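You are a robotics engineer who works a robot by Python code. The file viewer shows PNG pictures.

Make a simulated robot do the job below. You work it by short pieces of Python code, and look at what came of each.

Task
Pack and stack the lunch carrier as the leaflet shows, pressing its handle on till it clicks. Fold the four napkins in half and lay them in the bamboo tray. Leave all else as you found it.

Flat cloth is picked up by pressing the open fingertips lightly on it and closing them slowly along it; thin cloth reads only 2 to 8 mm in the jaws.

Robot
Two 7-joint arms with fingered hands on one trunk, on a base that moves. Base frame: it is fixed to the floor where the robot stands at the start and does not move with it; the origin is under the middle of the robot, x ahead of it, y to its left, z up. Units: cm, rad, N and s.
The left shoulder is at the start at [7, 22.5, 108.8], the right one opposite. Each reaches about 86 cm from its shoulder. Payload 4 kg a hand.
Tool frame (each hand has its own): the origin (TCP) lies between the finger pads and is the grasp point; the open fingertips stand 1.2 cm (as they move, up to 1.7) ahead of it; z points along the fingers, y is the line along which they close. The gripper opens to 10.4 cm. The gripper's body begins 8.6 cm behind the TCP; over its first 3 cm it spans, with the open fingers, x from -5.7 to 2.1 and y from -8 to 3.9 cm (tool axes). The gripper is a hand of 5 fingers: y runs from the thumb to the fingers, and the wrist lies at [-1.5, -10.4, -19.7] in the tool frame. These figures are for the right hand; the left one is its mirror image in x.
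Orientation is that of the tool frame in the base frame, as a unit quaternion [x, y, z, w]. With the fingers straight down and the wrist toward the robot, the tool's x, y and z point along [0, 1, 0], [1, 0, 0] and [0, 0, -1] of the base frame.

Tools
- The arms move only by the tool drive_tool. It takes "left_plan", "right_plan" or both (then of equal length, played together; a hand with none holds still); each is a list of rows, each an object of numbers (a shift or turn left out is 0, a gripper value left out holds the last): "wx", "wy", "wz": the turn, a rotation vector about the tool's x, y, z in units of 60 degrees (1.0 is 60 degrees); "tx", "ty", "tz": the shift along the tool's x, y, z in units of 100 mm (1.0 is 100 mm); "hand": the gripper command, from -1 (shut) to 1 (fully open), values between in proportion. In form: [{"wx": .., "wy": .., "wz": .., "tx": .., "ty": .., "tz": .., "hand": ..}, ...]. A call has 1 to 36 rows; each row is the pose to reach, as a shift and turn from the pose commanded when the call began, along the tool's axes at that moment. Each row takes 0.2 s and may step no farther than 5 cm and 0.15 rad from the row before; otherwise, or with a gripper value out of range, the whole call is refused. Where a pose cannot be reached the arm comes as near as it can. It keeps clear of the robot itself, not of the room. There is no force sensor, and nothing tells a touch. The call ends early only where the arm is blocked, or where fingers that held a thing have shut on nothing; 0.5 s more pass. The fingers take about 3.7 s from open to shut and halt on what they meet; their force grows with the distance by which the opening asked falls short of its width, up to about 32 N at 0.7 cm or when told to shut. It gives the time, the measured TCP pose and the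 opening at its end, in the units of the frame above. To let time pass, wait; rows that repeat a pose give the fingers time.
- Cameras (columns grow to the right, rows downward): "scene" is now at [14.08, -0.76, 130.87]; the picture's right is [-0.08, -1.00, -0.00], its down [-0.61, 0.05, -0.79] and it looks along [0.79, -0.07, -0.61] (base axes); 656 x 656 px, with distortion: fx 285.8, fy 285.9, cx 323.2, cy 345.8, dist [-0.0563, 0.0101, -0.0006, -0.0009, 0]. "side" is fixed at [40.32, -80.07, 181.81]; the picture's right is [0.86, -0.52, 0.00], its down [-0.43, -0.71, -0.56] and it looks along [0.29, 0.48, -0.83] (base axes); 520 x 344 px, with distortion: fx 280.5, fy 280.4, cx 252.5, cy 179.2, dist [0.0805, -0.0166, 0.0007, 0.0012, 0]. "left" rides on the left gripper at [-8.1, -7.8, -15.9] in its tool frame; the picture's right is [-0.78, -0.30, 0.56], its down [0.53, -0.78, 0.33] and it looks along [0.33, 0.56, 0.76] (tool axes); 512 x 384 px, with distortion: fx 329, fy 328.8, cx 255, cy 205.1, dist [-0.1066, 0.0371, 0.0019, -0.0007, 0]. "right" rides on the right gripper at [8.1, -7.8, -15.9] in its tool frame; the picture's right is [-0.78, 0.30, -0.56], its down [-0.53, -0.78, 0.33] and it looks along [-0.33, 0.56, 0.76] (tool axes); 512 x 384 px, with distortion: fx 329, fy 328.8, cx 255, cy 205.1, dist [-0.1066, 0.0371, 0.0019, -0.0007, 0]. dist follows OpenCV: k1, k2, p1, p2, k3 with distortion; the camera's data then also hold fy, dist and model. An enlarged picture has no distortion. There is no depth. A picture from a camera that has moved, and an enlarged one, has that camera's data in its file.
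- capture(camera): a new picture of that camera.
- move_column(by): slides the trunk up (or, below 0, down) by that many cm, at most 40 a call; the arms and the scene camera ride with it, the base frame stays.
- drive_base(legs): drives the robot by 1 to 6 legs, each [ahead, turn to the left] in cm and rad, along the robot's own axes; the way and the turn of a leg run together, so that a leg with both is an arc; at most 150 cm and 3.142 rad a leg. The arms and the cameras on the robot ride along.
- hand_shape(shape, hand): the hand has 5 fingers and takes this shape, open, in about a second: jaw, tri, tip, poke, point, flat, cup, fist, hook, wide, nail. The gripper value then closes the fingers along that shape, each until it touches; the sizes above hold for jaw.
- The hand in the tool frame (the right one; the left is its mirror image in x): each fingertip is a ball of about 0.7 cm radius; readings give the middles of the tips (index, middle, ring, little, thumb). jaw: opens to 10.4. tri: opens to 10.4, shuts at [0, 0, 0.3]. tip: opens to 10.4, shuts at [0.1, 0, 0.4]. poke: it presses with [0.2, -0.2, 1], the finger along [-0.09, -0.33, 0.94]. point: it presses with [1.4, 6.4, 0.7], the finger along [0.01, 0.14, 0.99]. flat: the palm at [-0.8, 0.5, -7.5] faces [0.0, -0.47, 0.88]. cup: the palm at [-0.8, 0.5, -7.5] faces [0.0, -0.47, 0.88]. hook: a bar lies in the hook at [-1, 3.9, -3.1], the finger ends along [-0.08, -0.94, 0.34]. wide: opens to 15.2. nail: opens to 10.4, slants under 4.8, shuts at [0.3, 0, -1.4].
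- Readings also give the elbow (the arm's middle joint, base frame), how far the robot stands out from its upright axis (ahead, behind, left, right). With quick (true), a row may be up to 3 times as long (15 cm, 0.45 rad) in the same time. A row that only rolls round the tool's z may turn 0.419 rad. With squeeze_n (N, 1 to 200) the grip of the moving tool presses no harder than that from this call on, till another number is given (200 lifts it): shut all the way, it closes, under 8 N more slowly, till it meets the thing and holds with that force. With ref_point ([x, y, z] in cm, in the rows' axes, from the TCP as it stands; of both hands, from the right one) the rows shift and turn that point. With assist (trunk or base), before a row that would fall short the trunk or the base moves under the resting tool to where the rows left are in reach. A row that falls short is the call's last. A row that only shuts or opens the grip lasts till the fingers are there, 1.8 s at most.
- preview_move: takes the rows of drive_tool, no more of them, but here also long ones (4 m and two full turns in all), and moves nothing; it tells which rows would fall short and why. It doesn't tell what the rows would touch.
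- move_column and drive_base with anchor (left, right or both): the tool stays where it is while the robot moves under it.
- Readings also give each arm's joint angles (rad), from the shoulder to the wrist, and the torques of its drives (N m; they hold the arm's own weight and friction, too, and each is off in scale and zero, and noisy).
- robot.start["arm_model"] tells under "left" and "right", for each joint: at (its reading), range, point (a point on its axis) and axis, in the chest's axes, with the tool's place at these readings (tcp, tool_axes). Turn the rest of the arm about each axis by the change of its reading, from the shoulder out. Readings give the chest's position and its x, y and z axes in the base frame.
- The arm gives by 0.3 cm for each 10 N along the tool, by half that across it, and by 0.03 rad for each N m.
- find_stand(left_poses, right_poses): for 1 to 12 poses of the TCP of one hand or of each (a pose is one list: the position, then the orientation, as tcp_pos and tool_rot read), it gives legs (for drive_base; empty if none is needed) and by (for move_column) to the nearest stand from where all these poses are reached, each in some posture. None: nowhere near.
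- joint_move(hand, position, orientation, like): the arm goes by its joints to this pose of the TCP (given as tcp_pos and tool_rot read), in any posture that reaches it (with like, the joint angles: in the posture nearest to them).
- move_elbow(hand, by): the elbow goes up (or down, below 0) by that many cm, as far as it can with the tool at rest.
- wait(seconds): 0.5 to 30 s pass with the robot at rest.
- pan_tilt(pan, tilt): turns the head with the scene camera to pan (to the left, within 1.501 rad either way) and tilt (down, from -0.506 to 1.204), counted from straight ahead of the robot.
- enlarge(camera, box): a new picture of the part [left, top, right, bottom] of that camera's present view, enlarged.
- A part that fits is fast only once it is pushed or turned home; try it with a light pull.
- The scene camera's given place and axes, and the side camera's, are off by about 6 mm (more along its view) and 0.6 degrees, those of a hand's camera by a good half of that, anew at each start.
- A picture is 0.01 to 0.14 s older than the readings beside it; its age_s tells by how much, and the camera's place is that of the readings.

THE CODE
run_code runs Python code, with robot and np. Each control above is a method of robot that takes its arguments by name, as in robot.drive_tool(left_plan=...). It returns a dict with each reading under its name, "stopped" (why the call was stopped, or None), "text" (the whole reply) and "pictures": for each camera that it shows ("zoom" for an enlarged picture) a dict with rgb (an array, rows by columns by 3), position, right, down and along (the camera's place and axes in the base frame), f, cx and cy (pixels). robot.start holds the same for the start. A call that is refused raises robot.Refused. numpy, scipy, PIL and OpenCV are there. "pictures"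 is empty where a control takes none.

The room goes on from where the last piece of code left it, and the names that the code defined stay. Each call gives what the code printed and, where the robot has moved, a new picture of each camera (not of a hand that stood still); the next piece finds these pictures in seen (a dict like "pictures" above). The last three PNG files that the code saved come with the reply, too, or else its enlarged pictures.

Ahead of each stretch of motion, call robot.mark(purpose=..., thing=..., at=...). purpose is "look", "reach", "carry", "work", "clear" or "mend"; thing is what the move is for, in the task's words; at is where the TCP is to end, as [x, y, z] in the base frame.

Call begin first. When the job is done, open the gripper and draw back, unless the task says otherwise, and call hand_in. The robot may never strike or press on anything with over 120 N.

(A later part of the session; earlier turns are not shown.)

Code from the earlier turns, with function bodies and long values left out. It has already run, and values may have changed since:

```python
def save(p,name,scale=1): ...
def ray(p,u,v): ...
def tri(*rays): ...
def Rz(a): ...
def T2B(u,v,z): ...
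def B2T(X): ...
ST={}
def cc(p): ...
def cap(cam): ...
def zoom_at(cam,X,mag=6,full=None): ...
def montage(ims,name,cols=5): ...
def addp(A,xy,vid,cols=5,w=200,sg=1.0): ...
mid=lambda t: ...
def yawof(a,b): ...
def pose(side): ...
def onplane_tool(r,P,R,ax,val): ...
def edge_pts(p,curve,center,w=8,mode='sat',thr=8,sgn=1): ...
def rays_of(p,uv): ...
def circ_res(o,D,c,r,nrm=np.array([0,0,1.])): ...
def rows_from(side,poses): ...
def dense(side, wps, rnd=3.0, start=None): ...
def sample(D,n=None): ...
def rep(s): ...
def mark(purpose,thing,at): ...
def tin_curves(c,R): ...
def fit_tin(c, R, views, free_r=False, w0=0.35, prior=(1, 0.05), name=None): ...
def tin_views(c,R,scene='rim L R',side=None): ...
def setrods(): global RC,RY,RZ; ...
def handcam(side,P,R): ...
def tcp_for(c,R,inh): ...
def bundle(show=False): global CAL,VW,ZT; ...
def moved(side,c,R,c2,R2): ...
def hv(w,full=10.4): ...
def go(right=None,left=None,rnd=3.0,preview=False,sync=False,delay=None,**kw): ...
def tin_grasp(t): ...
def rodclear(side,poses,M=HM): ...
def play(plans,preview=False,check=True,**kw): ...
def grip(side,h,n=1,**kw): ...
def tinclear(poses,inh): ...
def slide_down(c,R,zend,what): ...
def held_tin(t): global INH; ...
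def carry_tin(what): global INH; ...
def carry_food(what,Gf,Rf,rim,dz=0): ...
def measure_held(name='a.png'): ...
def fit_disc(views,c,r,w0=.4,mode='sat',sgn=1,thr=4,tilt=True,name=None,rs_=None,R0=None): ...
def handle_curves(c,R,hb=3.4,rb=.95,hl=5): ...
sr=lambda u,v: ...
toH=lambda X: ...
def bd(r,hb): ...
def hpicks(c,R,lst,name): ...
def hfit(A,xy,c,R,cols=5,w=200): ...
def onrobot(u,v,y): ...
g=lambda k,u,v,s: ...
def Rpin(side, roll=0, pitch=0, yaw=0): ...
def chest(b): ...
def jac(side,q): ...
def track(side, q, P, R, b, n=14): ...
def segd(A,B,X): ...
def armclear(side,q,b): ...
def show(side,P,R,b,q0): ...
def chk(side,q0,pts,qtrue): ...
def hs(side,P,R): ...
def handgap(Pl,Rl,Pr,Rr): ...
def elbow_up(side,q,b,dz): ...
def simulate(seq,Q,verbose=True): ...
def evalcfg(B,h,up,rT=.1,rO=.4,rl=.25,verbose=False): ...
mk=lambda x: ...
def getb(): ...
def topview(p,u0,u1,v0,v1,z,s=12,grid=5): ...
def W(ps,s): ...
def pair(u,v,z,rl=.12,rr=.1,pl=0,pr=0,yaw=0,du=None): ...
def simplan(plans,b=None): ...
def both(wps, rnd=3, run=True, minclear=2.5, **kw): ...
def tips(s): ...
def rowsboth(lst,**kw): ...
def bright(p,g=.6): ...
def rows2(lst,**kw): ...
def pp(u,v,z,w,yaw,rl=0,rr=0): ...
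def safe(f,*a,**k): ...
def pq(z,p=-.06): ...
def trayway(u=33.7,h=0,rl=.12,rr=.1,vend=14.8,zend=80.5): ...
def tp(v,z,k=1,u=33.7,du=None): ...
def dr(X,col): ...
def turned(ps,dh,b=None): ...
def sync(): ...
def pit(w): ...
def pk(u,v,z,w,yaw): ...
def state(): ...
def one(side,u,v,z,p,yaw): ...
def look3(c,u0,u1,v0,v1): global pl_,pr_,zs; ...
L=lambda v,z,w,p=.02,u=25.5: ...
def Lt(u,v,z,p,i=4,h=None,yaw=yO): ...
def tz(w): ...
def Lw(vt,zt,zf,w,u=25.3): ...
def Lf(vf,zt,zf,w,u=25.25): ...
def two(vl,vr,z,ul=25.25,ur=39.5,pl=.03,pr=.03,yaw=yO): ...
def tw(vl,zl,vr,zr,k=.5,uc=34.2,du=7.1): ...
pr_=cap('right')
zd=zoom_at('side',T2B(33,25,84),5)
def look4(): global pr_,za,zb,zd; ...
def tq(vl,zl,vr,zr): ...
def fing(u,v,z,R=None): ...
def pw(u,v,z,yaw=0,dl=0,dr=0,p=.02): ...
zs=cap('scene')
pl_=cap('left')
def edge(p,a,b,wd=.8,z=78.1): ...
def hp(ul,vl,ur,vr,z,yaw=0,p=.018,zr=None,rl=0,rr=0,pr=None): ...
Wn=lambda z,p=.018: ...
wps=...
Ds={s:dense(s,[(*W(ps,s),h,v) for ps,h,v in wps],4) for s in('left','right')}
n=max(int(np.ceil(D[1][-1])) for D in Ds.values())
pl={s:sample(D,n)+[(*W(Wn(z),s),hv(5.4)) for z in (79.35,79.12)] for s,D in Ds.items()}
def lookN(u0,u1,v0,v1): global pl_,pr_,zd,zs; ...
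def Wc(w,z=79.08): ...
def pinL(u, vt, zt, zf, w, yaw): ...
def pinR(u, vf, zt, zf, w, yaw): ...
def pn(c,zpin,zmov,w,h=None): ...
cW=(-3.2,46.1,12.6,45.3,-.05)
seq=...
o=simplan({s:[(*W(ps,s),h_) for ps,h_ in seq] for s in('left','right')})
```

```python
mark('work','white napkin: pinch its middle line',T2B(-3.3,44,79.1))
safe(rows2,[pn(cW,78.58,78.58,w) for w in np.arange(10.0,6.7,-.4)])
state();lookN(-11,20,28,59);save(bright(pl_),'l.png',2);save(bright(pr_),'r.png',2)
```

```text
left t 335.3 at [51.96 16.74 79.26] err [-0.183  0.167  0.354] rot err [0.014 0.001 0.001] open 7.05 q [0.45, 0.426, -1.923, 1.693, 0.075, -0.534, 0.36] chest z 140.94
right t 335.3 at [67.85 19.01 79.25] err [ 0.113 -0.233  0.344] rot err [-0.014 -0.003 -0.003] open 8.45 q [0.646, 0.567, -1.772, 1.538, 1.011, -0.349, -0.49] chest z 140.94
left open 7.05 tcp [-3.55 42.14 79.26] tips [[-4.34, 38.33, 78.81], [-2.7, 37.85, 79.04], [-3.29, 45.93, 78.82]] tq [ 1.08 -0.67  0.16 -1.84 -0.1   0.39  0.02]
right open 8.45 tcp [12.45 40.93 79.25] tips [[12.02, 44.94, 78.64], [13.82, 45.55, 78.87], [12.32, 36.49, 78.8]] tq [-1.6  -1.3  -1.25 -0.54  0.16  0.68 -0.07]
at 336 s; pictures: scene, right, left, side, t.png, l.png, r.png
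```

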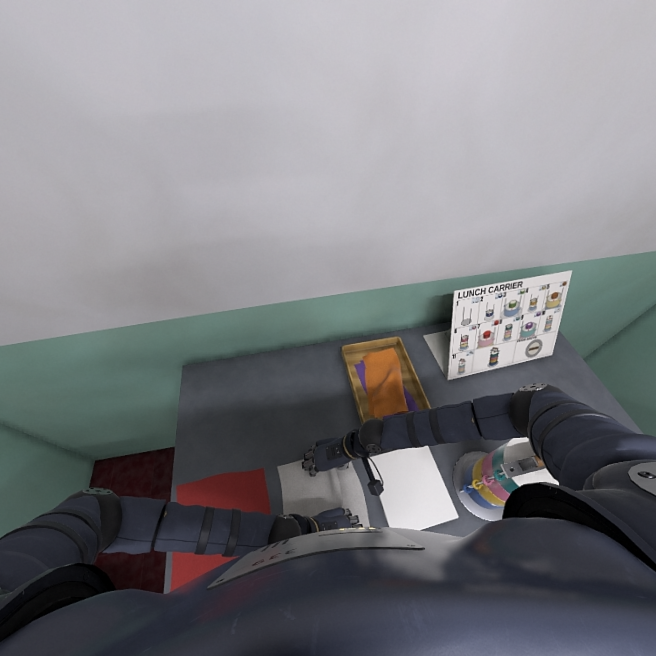

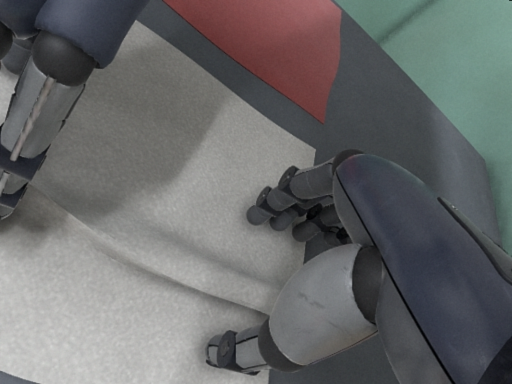

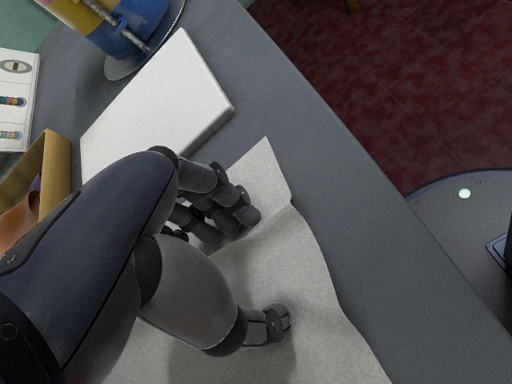

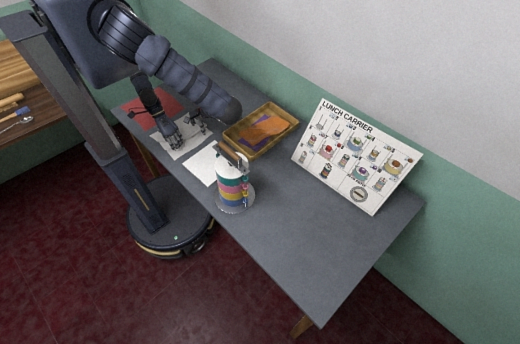

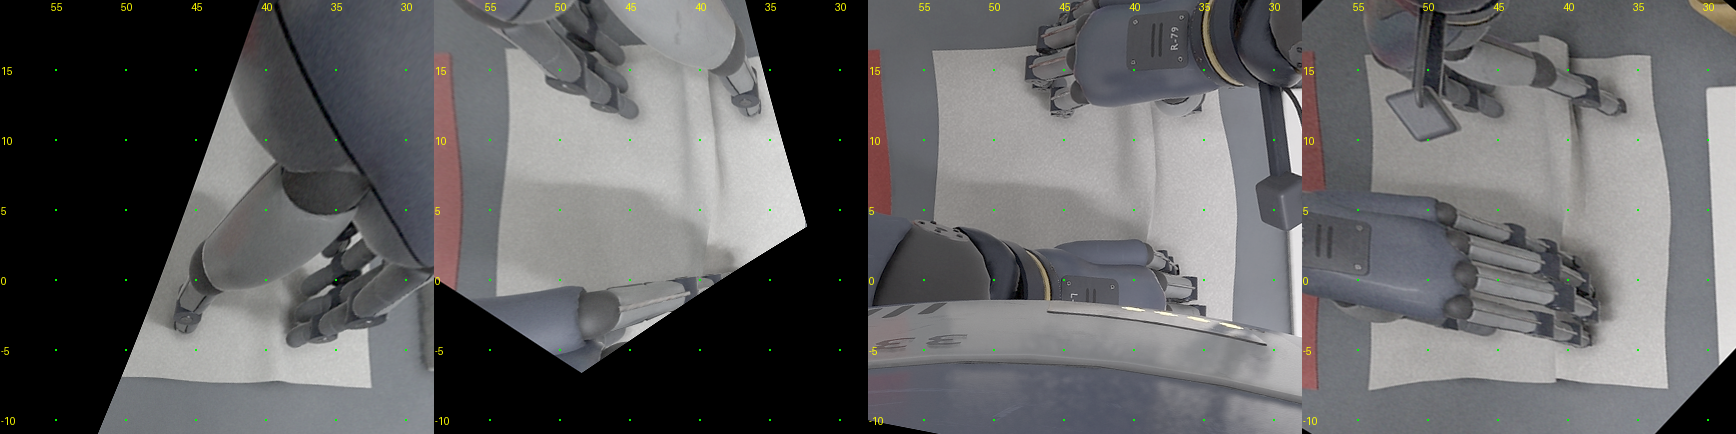

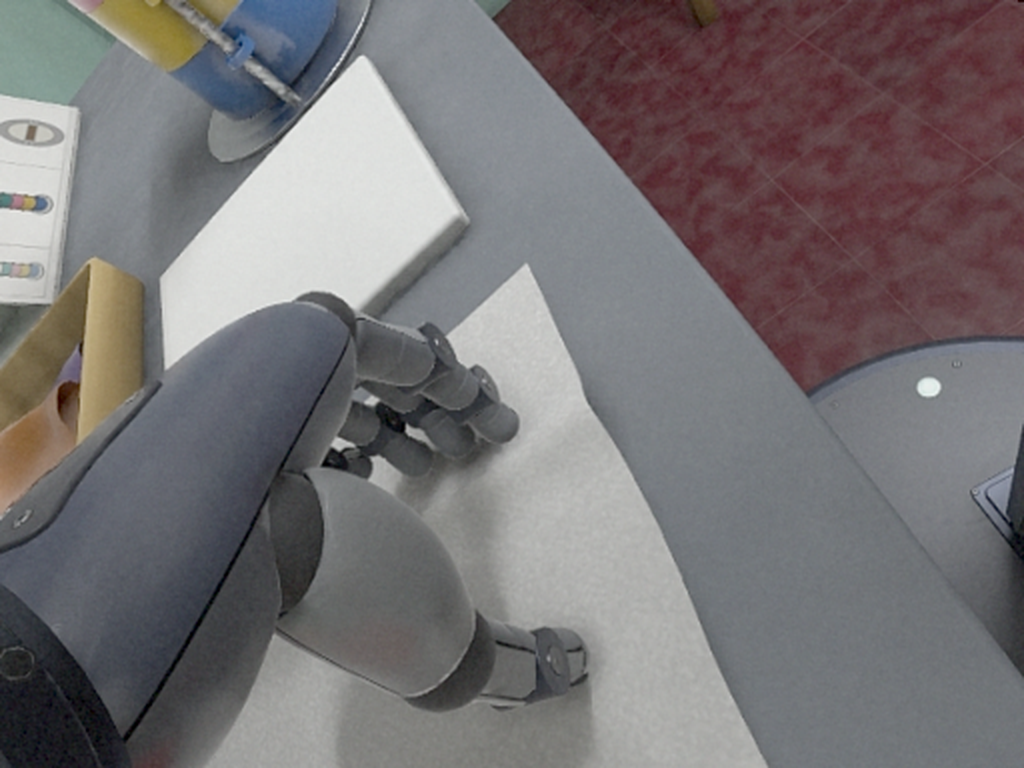

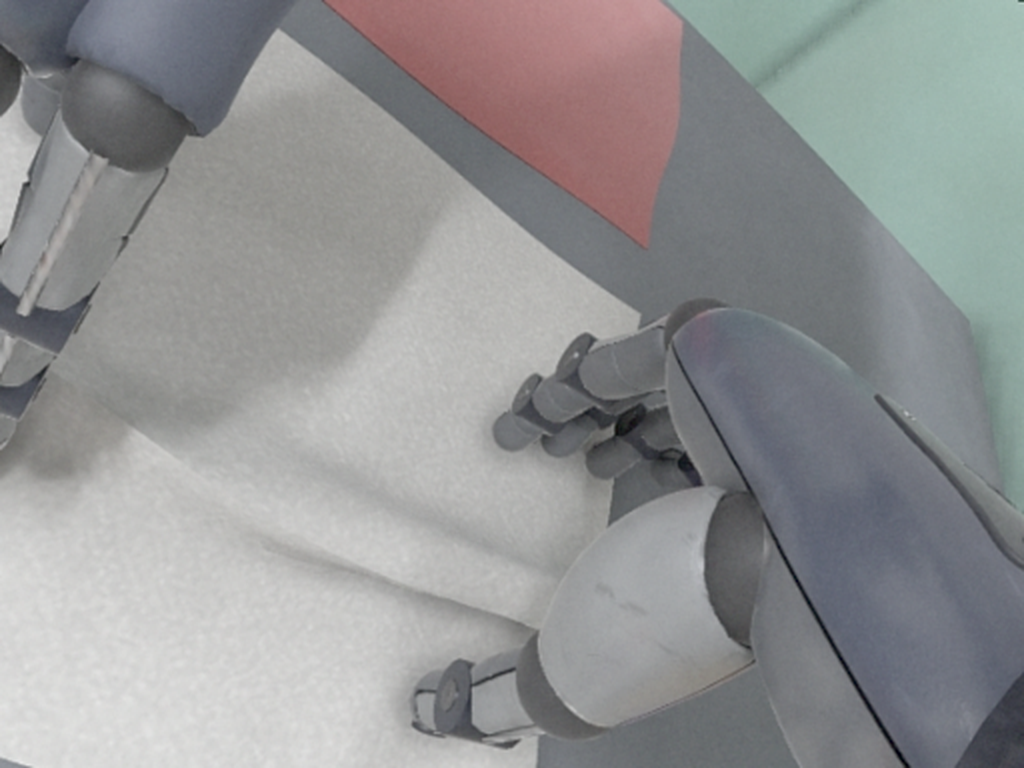

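```python
def cen(side,u,v,zt,zf,w,yaw):
    p=(zf-zt+.41-tz(w))/(w+1.5);Z=zf+.41-p*(w/2+.72)
    return (np.array([u,v,Z]),Rpin(side,0,p,yaw))
seq=[]
for i,(wl,wr,vr) in enumerate(zip(np.linspace(6.8,4.3,9),np.linspace(6.8,2.8,9),np.linspace(41.1,39.85,9))):
    seq.append(({'left':cen('left',-3.45,38.1+wl/2+.72,78.6,78.68,wl,-.05),'right':cen('right',12.4,vr,79.0,79.0,wr,-.05)},(hv(wl),hv(wr))))
safe(rows2,seq)
state();lookN(-11,20,28,59);save(bright(pl_),'l.png',2);save(bright(pr_),'r.png',2)
```

```text
left t 338.8 at [52.2  15.76 79.2 ] err [-0.11   0.139  0.215] rot err [ 0.002  0.001 -0.001] open 3.46 q [0.442, 0.41, -1.913, 1.672, 0.07, -0.504, 0.358] chest z 140.93
right t 338.8 at [68.03 17.9  79.36] err [ 0.    -0.04   0.014] rot err [-0.002 -0.001 -0.003] open 3.08 q [0.667, 0.599, -1.808, 1.548, 1.073, -0.3, -0.543] chest z 140.93
left open 3.46 tcp [-3.53 41.13 79.2 ] tips [[-4.26, 39.07, 79.02], [-2.62, 38.58, 78.96], [-3.56, 42.62, 79.02]] tq [ 0.09 -0.69  0.36 -0.69 -0.13  0.08 -0.04]
right open 3.08 tcp [12.39 39.81 79.36] tips [[11.91, 41.98, 78.99], [13.59, 42.03, 79.01], [12.24, 37.59, 78.97]] tq [ 0.88  1.49  0.    1.    0.23  0.27 -0.01]
at 339 s; pictures: scene, right, left, side, t.png, l.png, r.png
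```

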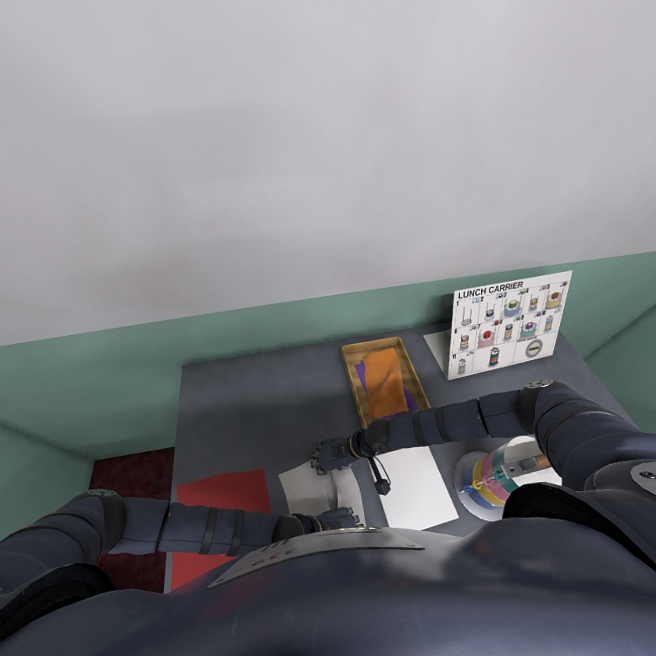

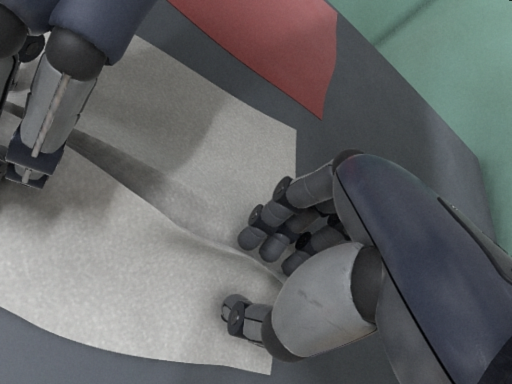

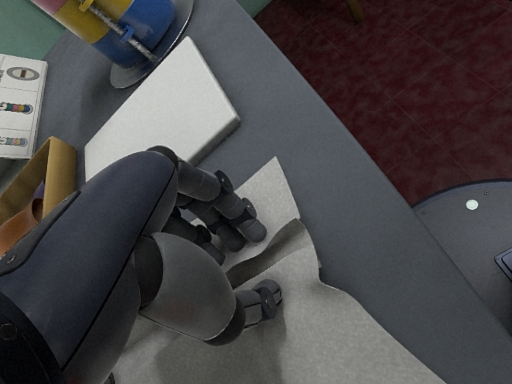

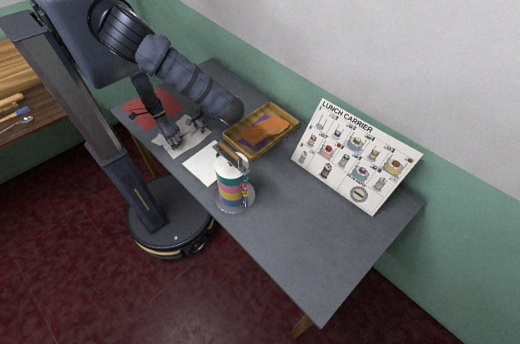

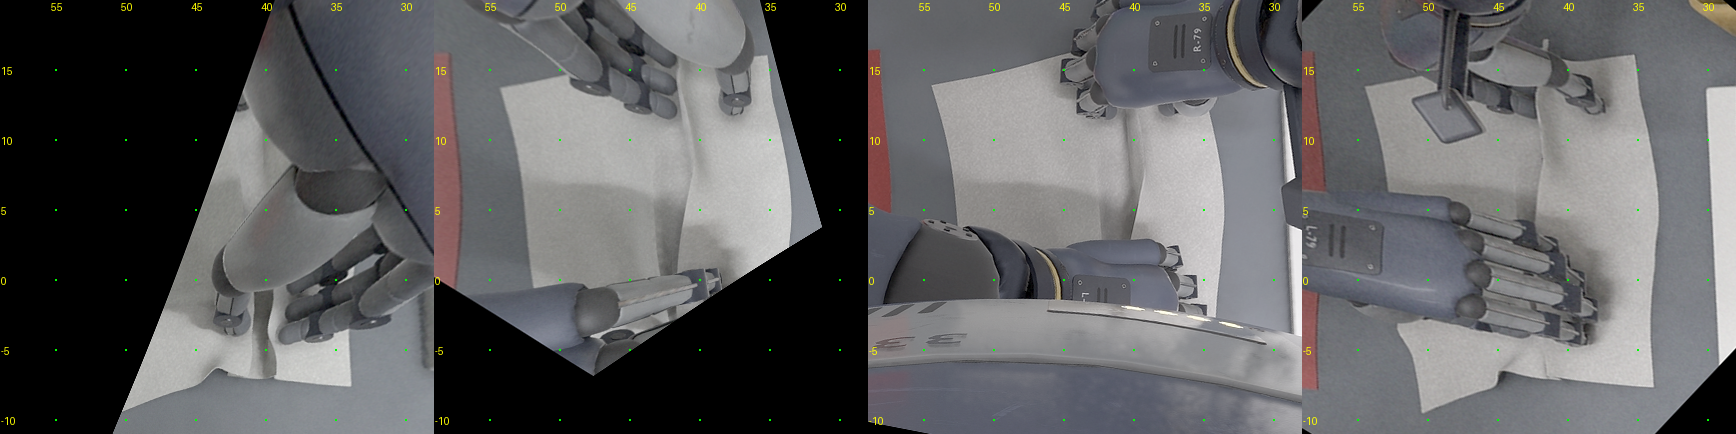

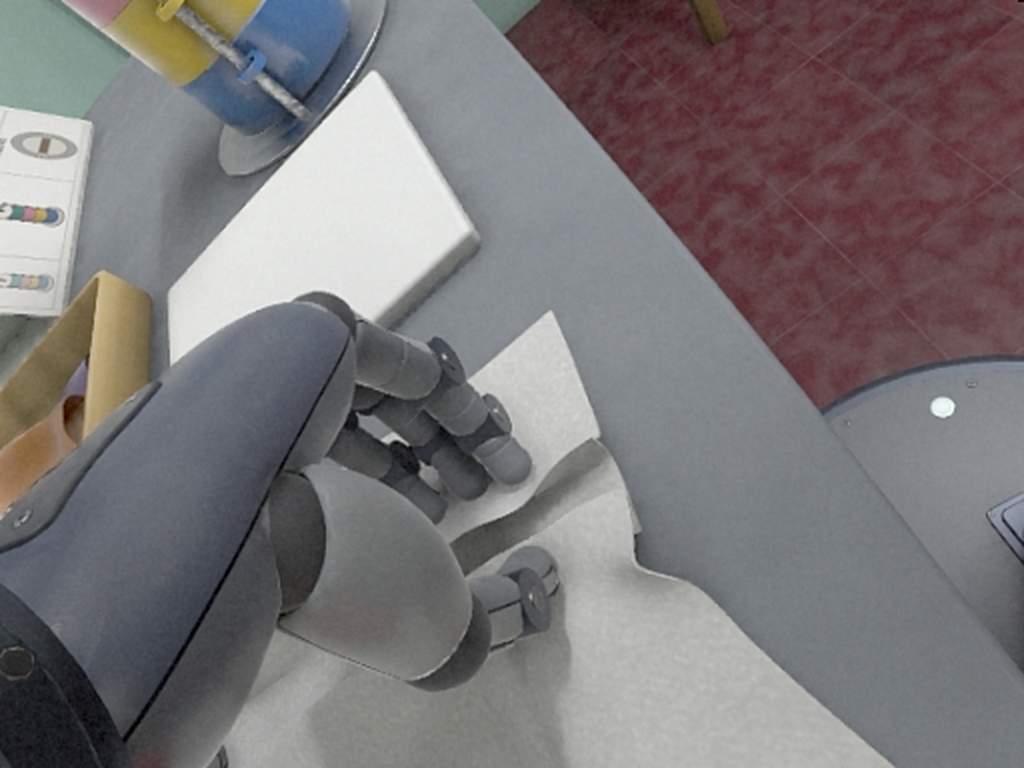

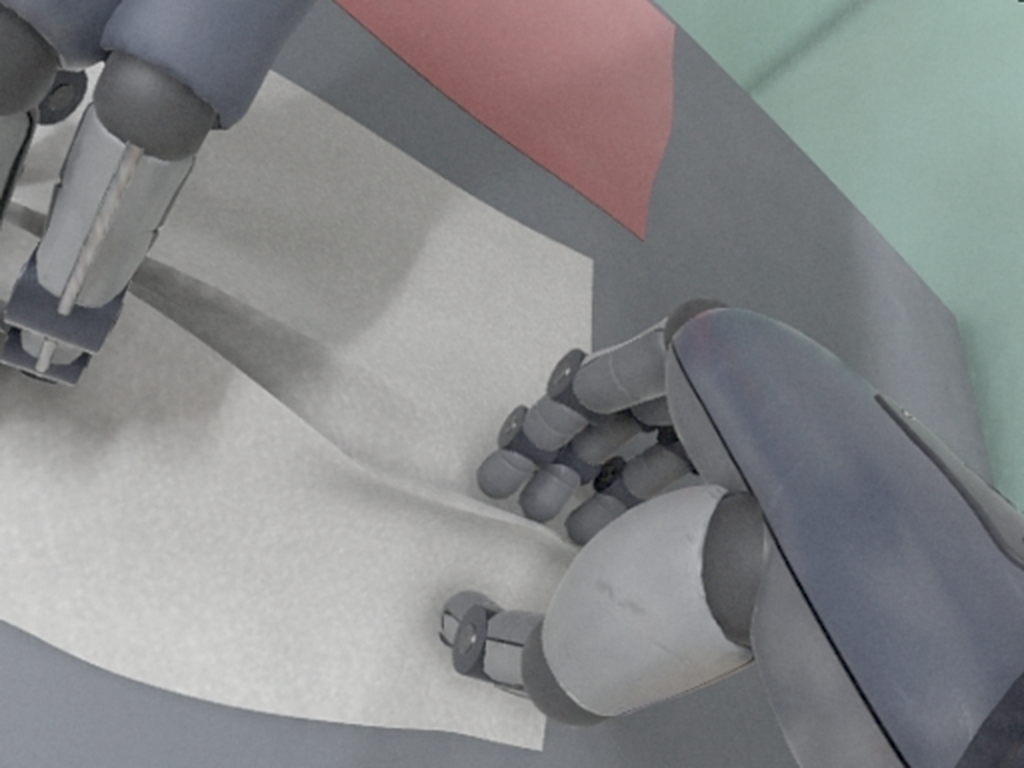

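```python
a=zoom_at('left',T2B(-4.5,41.5,79),3.2);c=zoom_at('side',T2B(-2,42,79),6);b=zoom_at('scene',T2B(6,42,79),6)
save(bright(a,.8),'a.png',2);save(bright(c,.8),'c.png',2);save(bright(b,.9),'b.png',1.6)
```

```text
at 340 s; pictures: a.png, c.png, b.png
```

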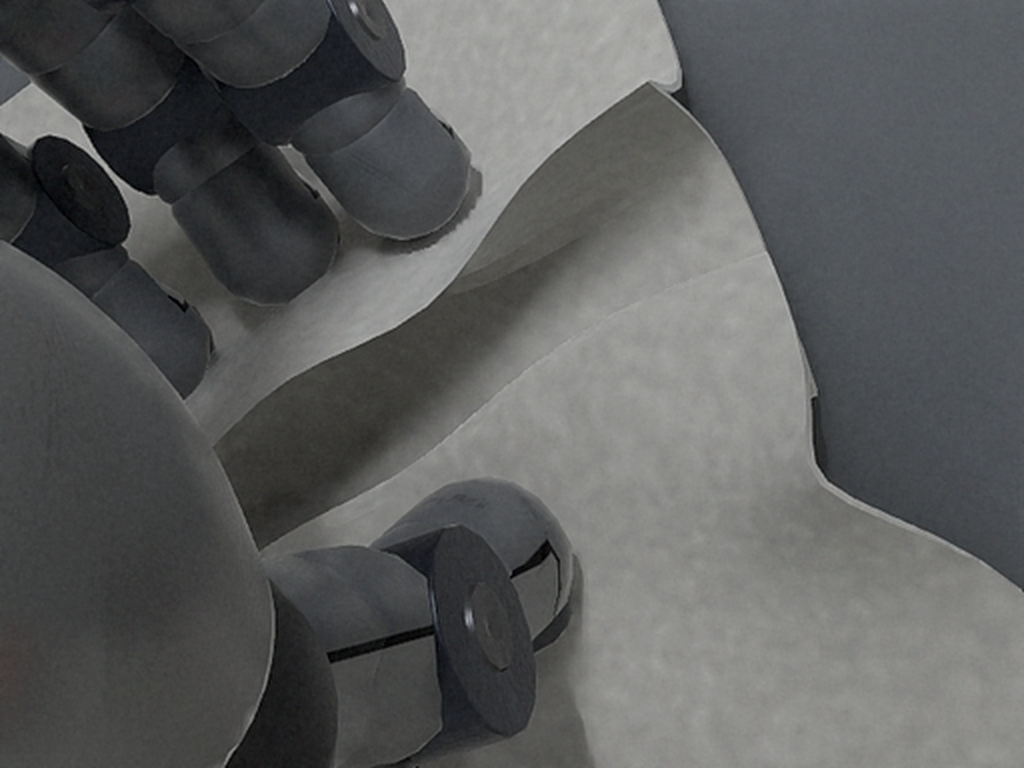

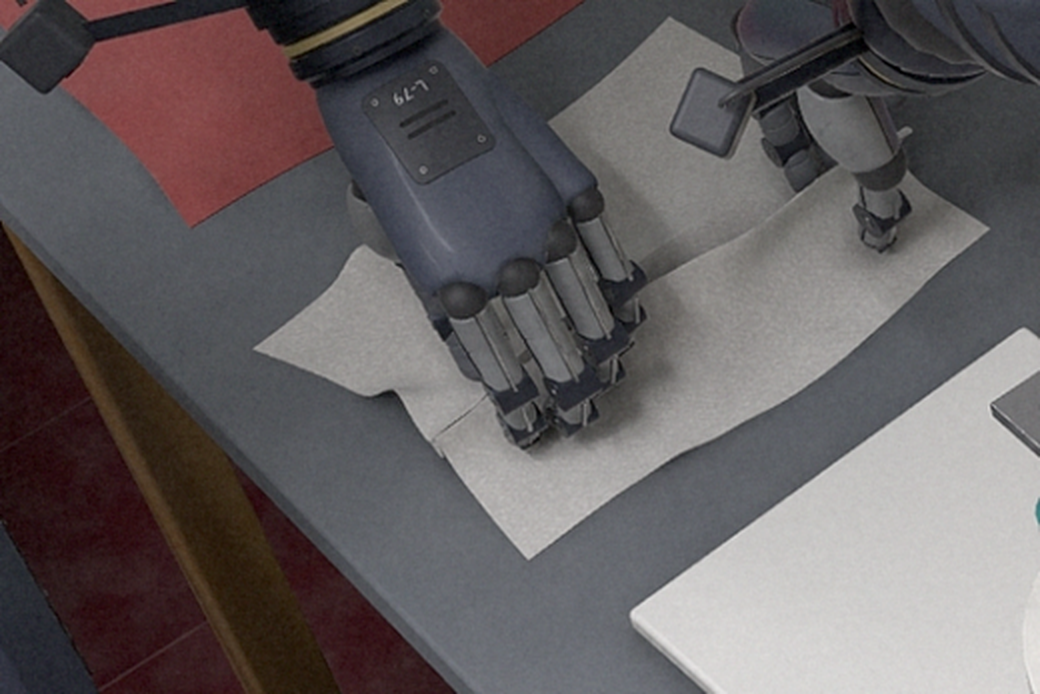

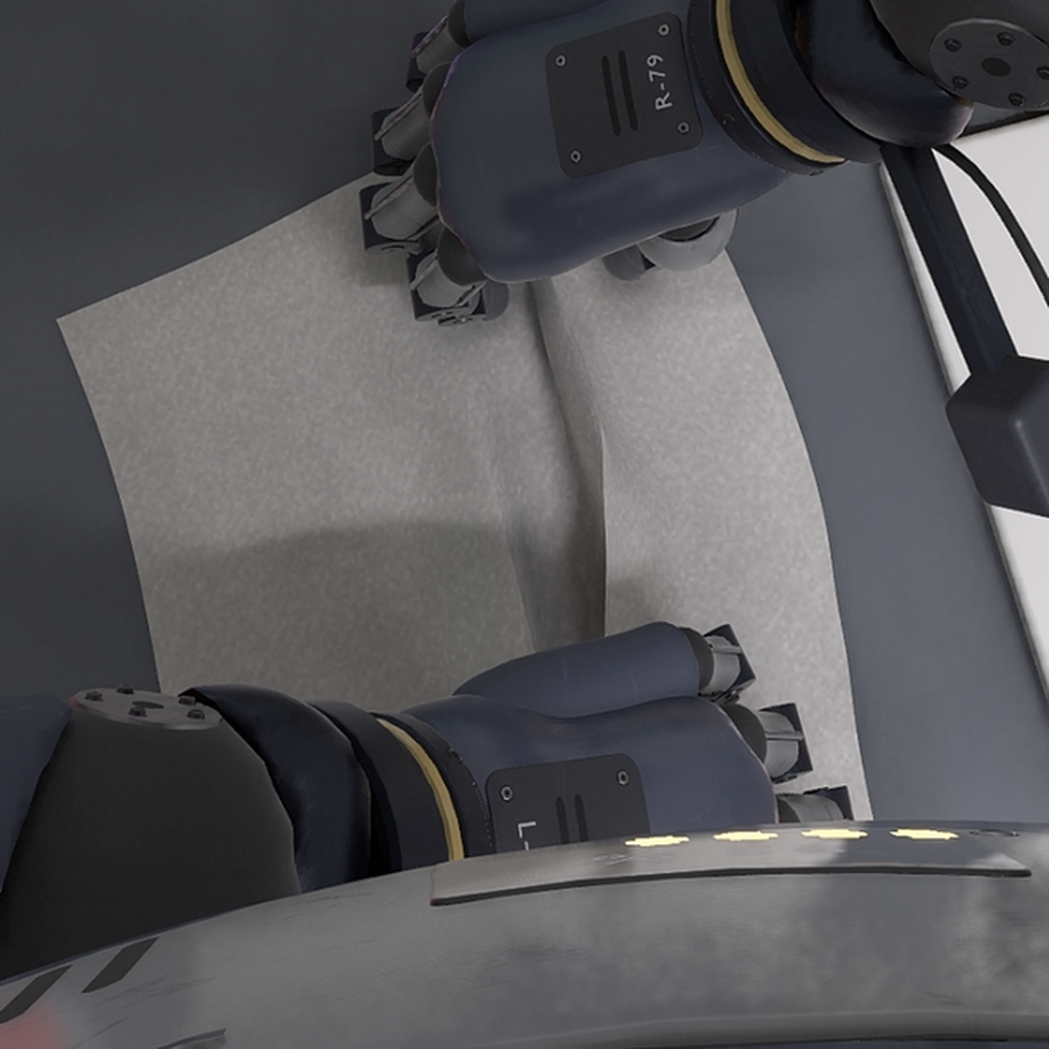

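```python
A,Cc=cc(a),cc(c);X,e=tri(ray(A,650/2,83/2),ray(Cc,432/2,441/2));print('crest at near edge',B2T(X).round(2),e)
seq=[]
for wl,wr,vr in zip(np.linspace(4.4,7.0,8),(2.4,2.0,1.6,1.2,.8,.4,0,0),np.linspace(39.9,40.2,8)):
    seq.append(({'left':cen('left',-3.45,38.3+wl/2+.72,78.65,78.9,wl,-.05),'right':cen('right',12.4,vr,78.92,78.9,max(wr,1.2),-.05)},(hv(wl),hv(wr))))
safe(rows2,seq)
state();lookN(-11,20,28,59);save(bright(zoom_at('left',T2B(-4.5,42,79),2.4),.8),'l.png',2);save(bright(pr_),'r.png',2)
```

```text
crest at near edge [-7.24 40.12 79.58] [0.08, 0.08]
left t 341.8 at [51.88 17.26 79.31] err [-0.097  0.125  0.211] rot err [-0.001  0.004 -0.001] open 7.48 q [0.438, 0.463, -1.911, 1.696, 0.056, -0.464, 0.353] chest z 140.94
right t 341.8 at [67.96 18.23 79.27] err [ 0.006 -0.052  0.014] rot err [-0.006 -0.002 -0.003] open 0.62 q [0.667, 0.59, -1.812, 1.539, 1.082, -0.288, -0.552] chest z 140.94
left open 7.48 tcp [-3.52 42.66 79.31] tips [[-4.33, 38.53, 79.1], [-2.62, 38.5, 79.21], [-3.23, 47.59, 78.79]] tq [ 1.23  0.96  0.47 -0.41  0.07  0.02 -0.09]
right open 0.62 tcp [12.39 40.15 79.27] tips [[11.81, 40.97, 78.99], [13.52, 41.13, 78.95], [12.35, 39.64, 79.17]] tq [1.06 0.86 0.03 0.7  0.18 0.27 0.  ]
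at 342 s; pictures: scene, right, left, side, t.png, l.png, r.png
```

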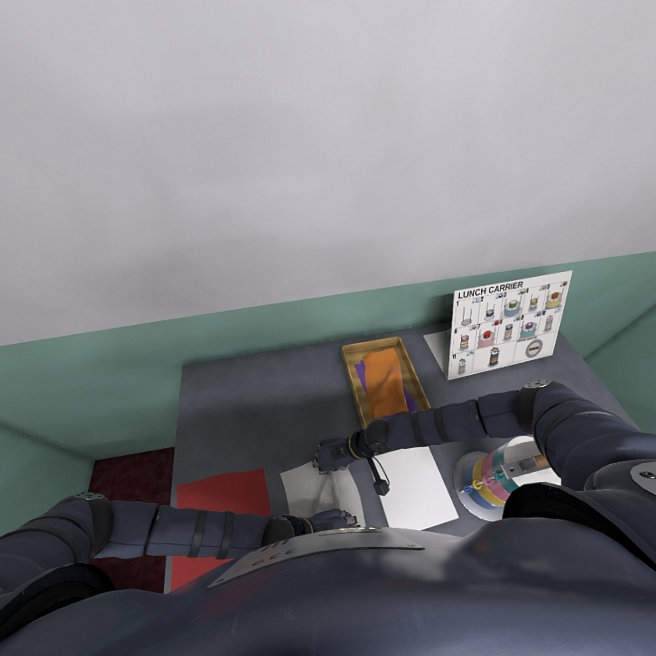

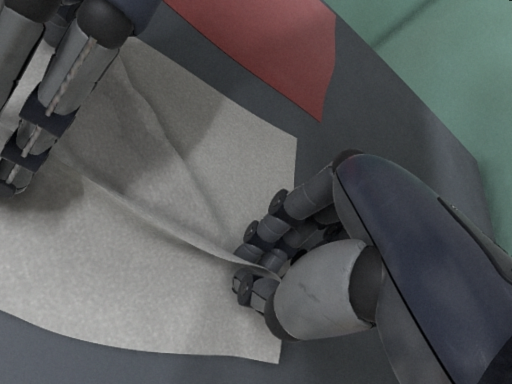

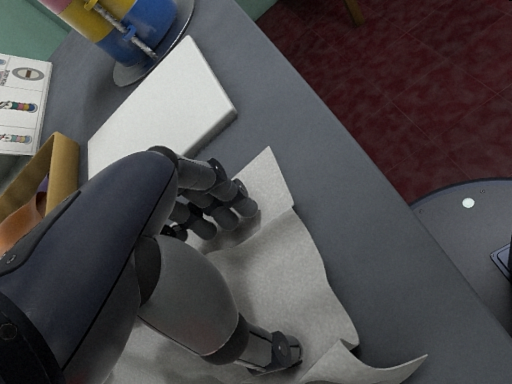

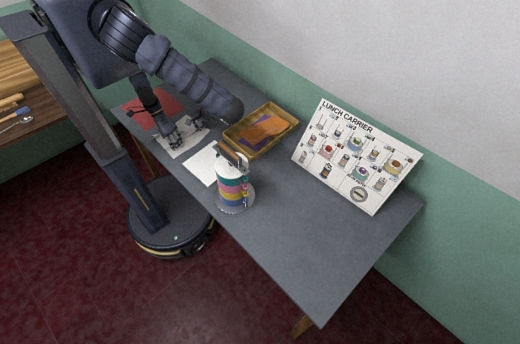

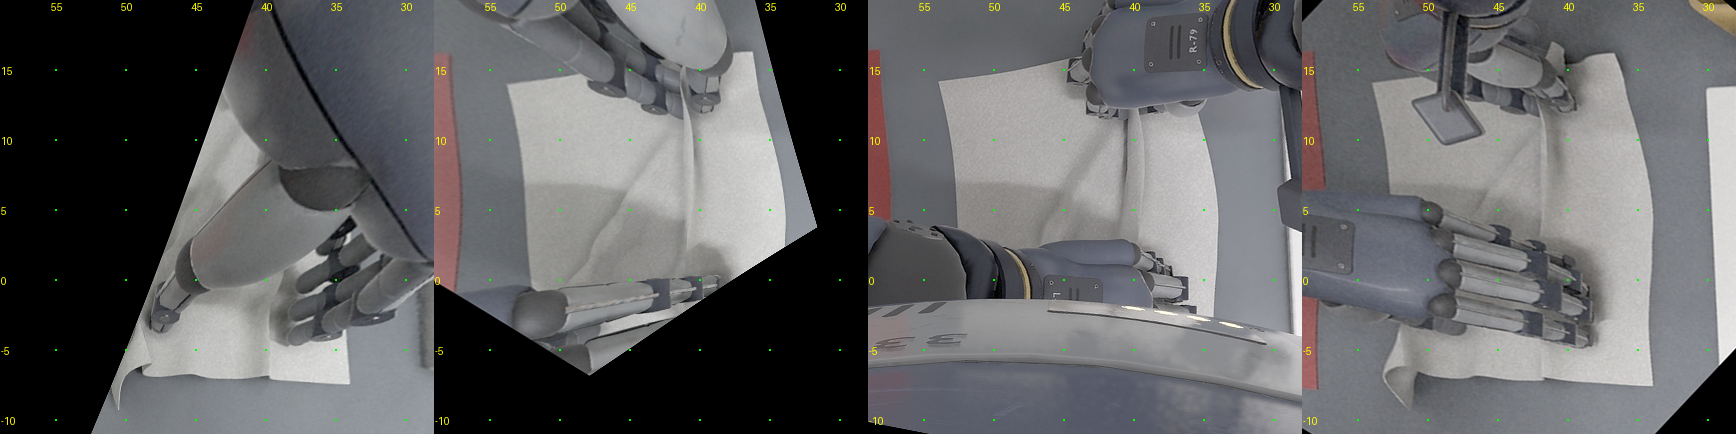

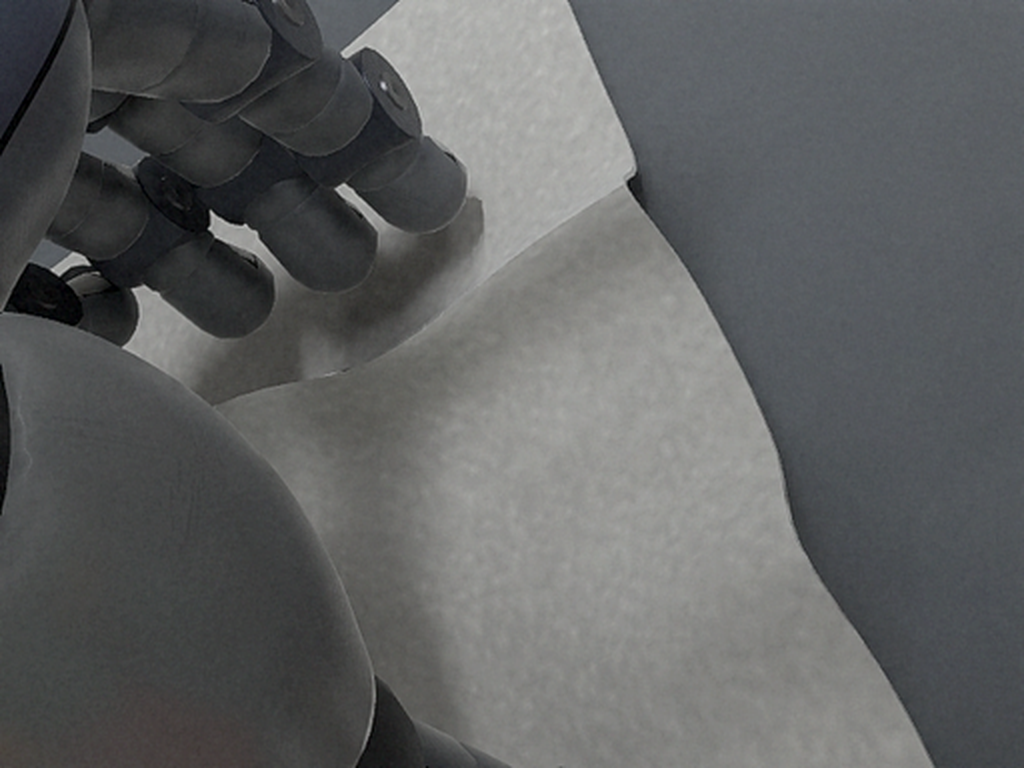

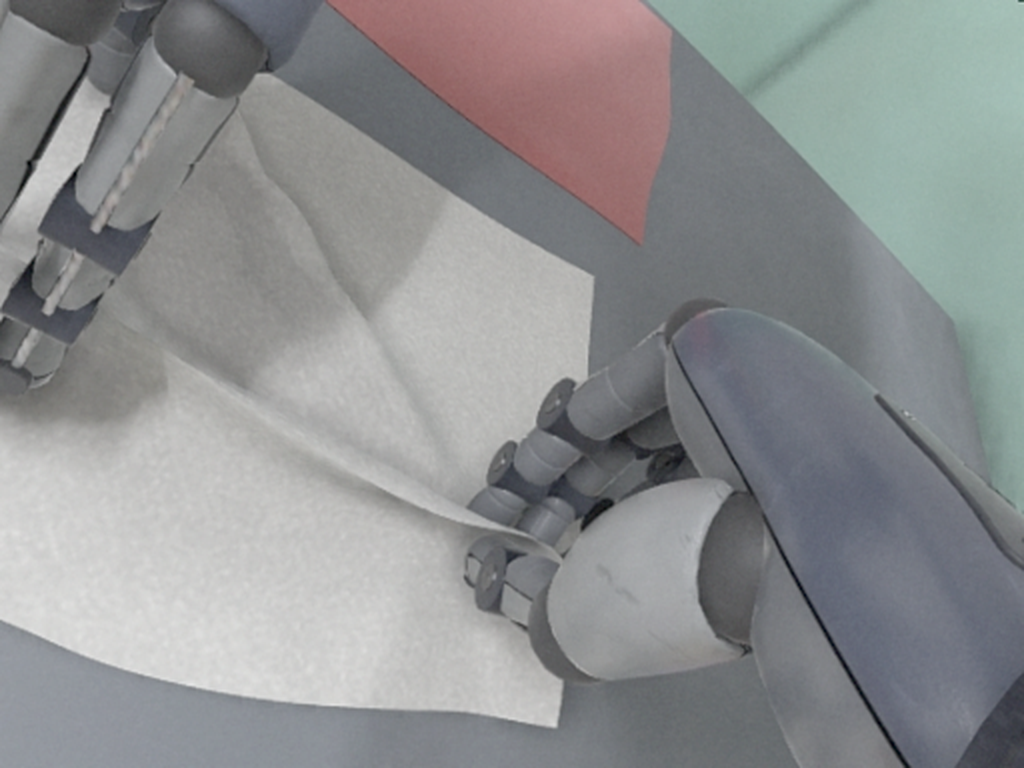

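```python
seq=[]
ws=np.linspace(7.0,3.2,10)
for i,wl in enumerate(ws):
    zt=[79.3,79.6,79.7,79.7,79.7,79.7,79.6,79.4,79.1,78.85][i];zf=[79.15,79.15,79.15,79.15,79.1,79.1,79.1,79,78.9,78.8][i];dz=[0,.1,.3,.7,1.2,1.7,2.2,2.6,2.9,3][i]
    seq.append(({'left':cen('left',-3.3,38.45+wl/2+.72,zt,zf,wl,-.03),'right':cen('right',12.4,40.2,78.92+dz,78.9+dz,1.2,-.05)},(hv(wl),-1)))
safe(rows2,seq)
state();lookN(-11,20,28,59);save(bright(zoom_at('left',T2B(-4.5,42,79),2.4),.8),'l.png',2);save(bright(pr_),'r.png',2)
```

```text
left t 344.3 at [52.39 15.63 79.25] err [-0.11   0.172  0.079] rot err [ 0.004  0.006 -0.003] open 3.16 q [0.431, 0.401, -1.897, 1.676, 0.084, -0.541, 0.354] chest z 140.94
right t 344.3 at [67.95 18.23 82.28] err [-0.004 -0.052  0.024] rot err [-0.006 -0.002 -0.003] open 0.57 q [0.663, 0.648, -1.749, 1.662, 0.993, -0.375, -0.468] chest z 140.94
left open 3.16 tcp [-3.37 40.96 79.25] tips [[-4.08, 38.7, 78.87], [-2.34, 38.49, 78.91], [-3.31, 43.16, 78.96]] tq [ 1.13 -0.83  0.07  0.06  0.01  0.06  0.02]
right open 0.57 tcp [12.38 40.15 82.28] tips [[12.0, 40.98, 81.98], [13.55, 41.02, 81.98], [12.34, 39.65, 82.18]] tq [ 0.21  0.76  0.2   0.87  0.28  0.35 -0.03]
at 345 s; pictures: scene, right, left, side, t.png, l.png, r.png
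```

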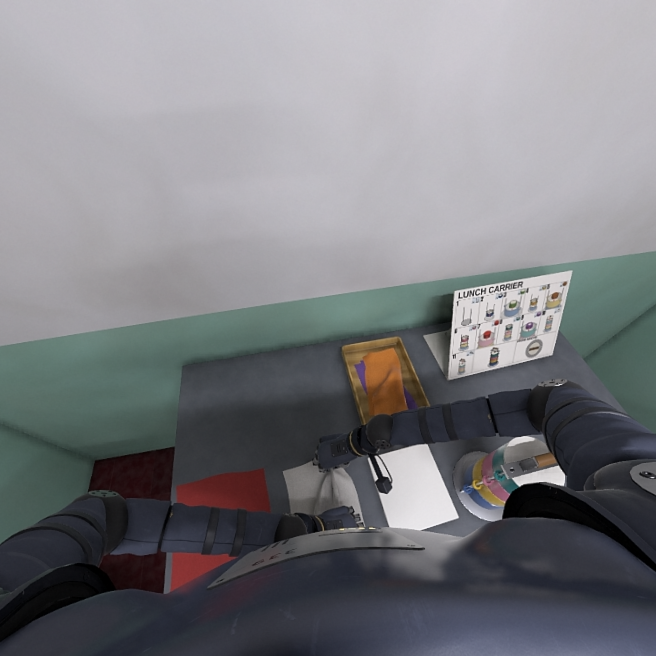

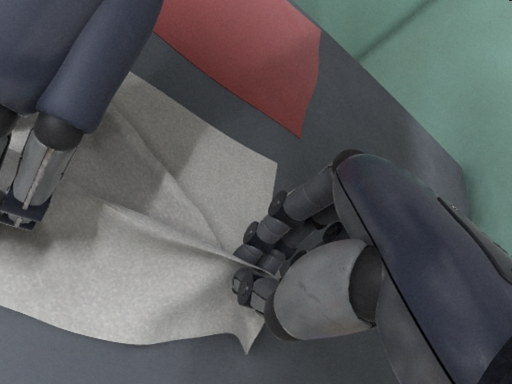

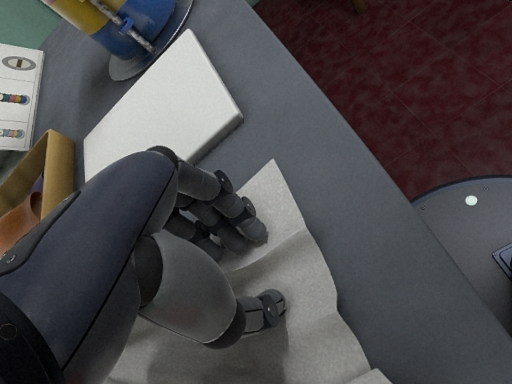

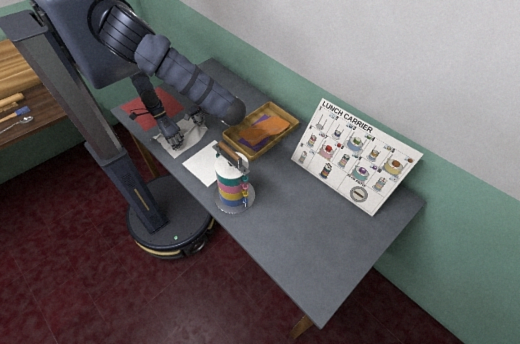

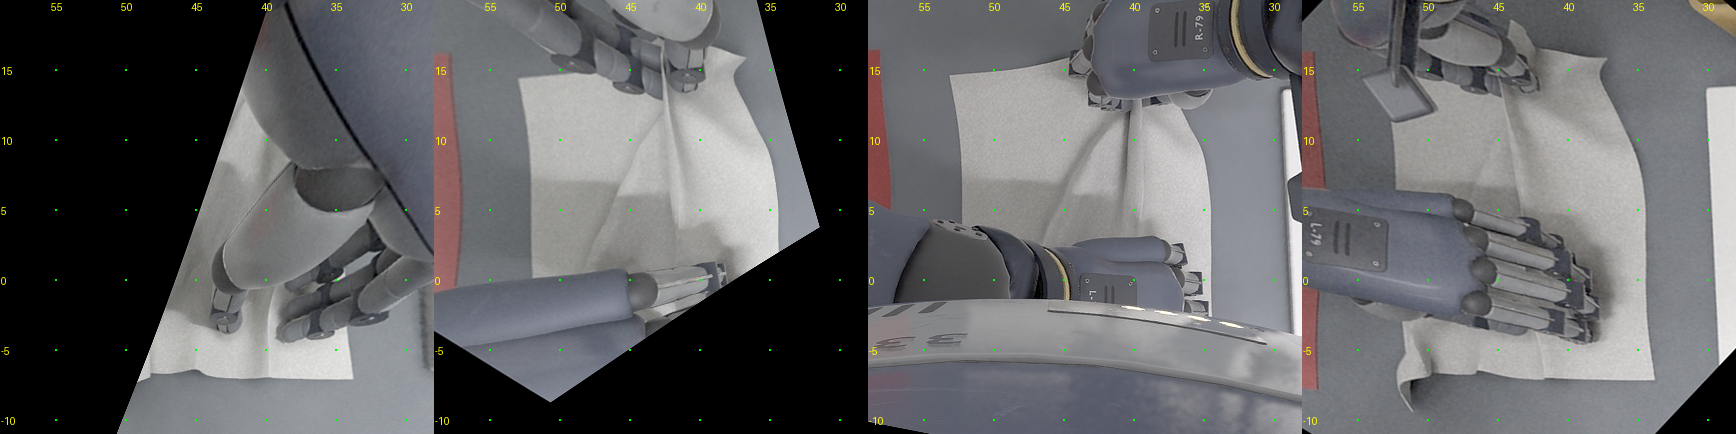

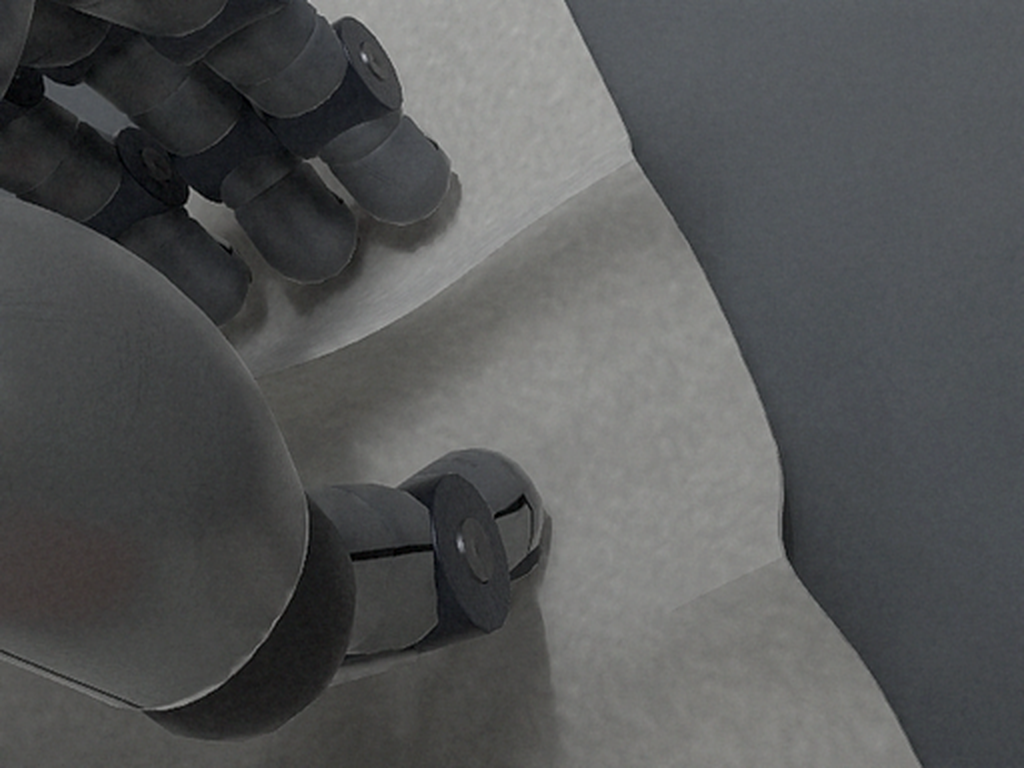

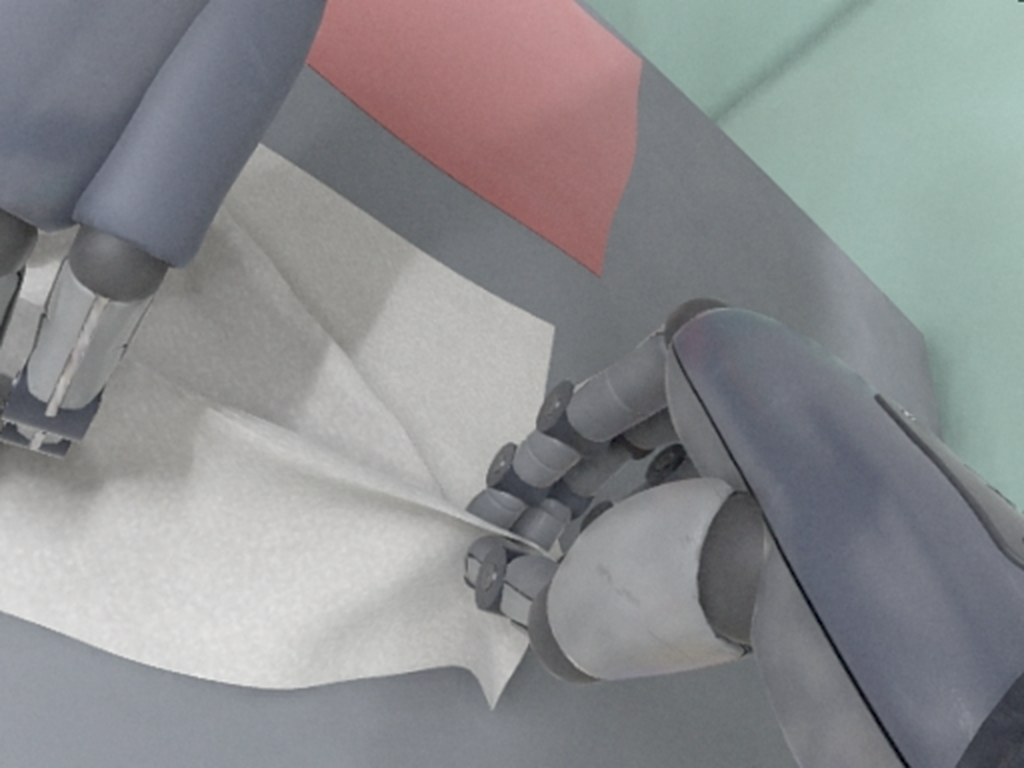

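```python
seq=[]
for wl,v,zt,dz in zip((3.2,2.85,2.5,2.15,1.8,1.45,1.1,.7,.3,0,0,0),(40.85,40.75,40.65,40.55,40.45,40.35,40.3,40.25,40.2,40.2,40.2,40.2),(78.6,78.55,78.55,78.5,78.5,78.5,78.5,78.55,78.6,78.65,78.7,78.7),(2.5,2,1.5,1.1,.9,.8,.8,.8,.8,.8,.8,.8)):
    seq.append(({'left':cen('left',-3.3,v,zt,78.7,max(wl,2.5),-.03),'right':cen('right',12.4,40.2,78.92+dz,78.9+dz,1.2,-.05)},(hv(wl),-1)))
safe(rows2,seq)
state();save(bright(zoom_at('left',T2B(-4.5,41,79),2.4),.8),'l.png',2);save(bright(cap('right')),'r.png',2)
```

```text
left t 351.9 at [52.48 15.05 79.16] err [-0.143  0.148  0.114] rot err [ 0.     0.001 -0.003] open 0.65 q [0.429, 0.391, -1.902, 1.658, 0.056, -0.518, 0.379] chest z 140.99
right t 351.9 at [67.94 18.22 80.06] err [-0.014 -0.062  0.004] rot err [-0.006 -0.002 -0.003] open 0.57 q [0.681, 0.602, -1.819, 1.571, 1.045, -0.297, -0.503] chest z 140.99
left open 0.65 tcp [-3.41 40.38 79.16] tips [[-4.05, 39.53, 78.86], [-2.39, 39.29, 78.9], [-3.49, 40.83, 79.02]] tq [ 1.06 -0.99  0.67  0.21  0.1   0.14 -0.03]
right open 0.57 tcp [12.37 40.14 80.06] tips [[11.99, 40.97, 79.76], [13.54, 41.01, 79.76], [12.33, 39.64, 79.96]] tq [1.05 0.6  0.04 0.65 0.19 0.27 0.  ]
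at 352 s; pictures: scene, right, left, side, l.png, r.png
```

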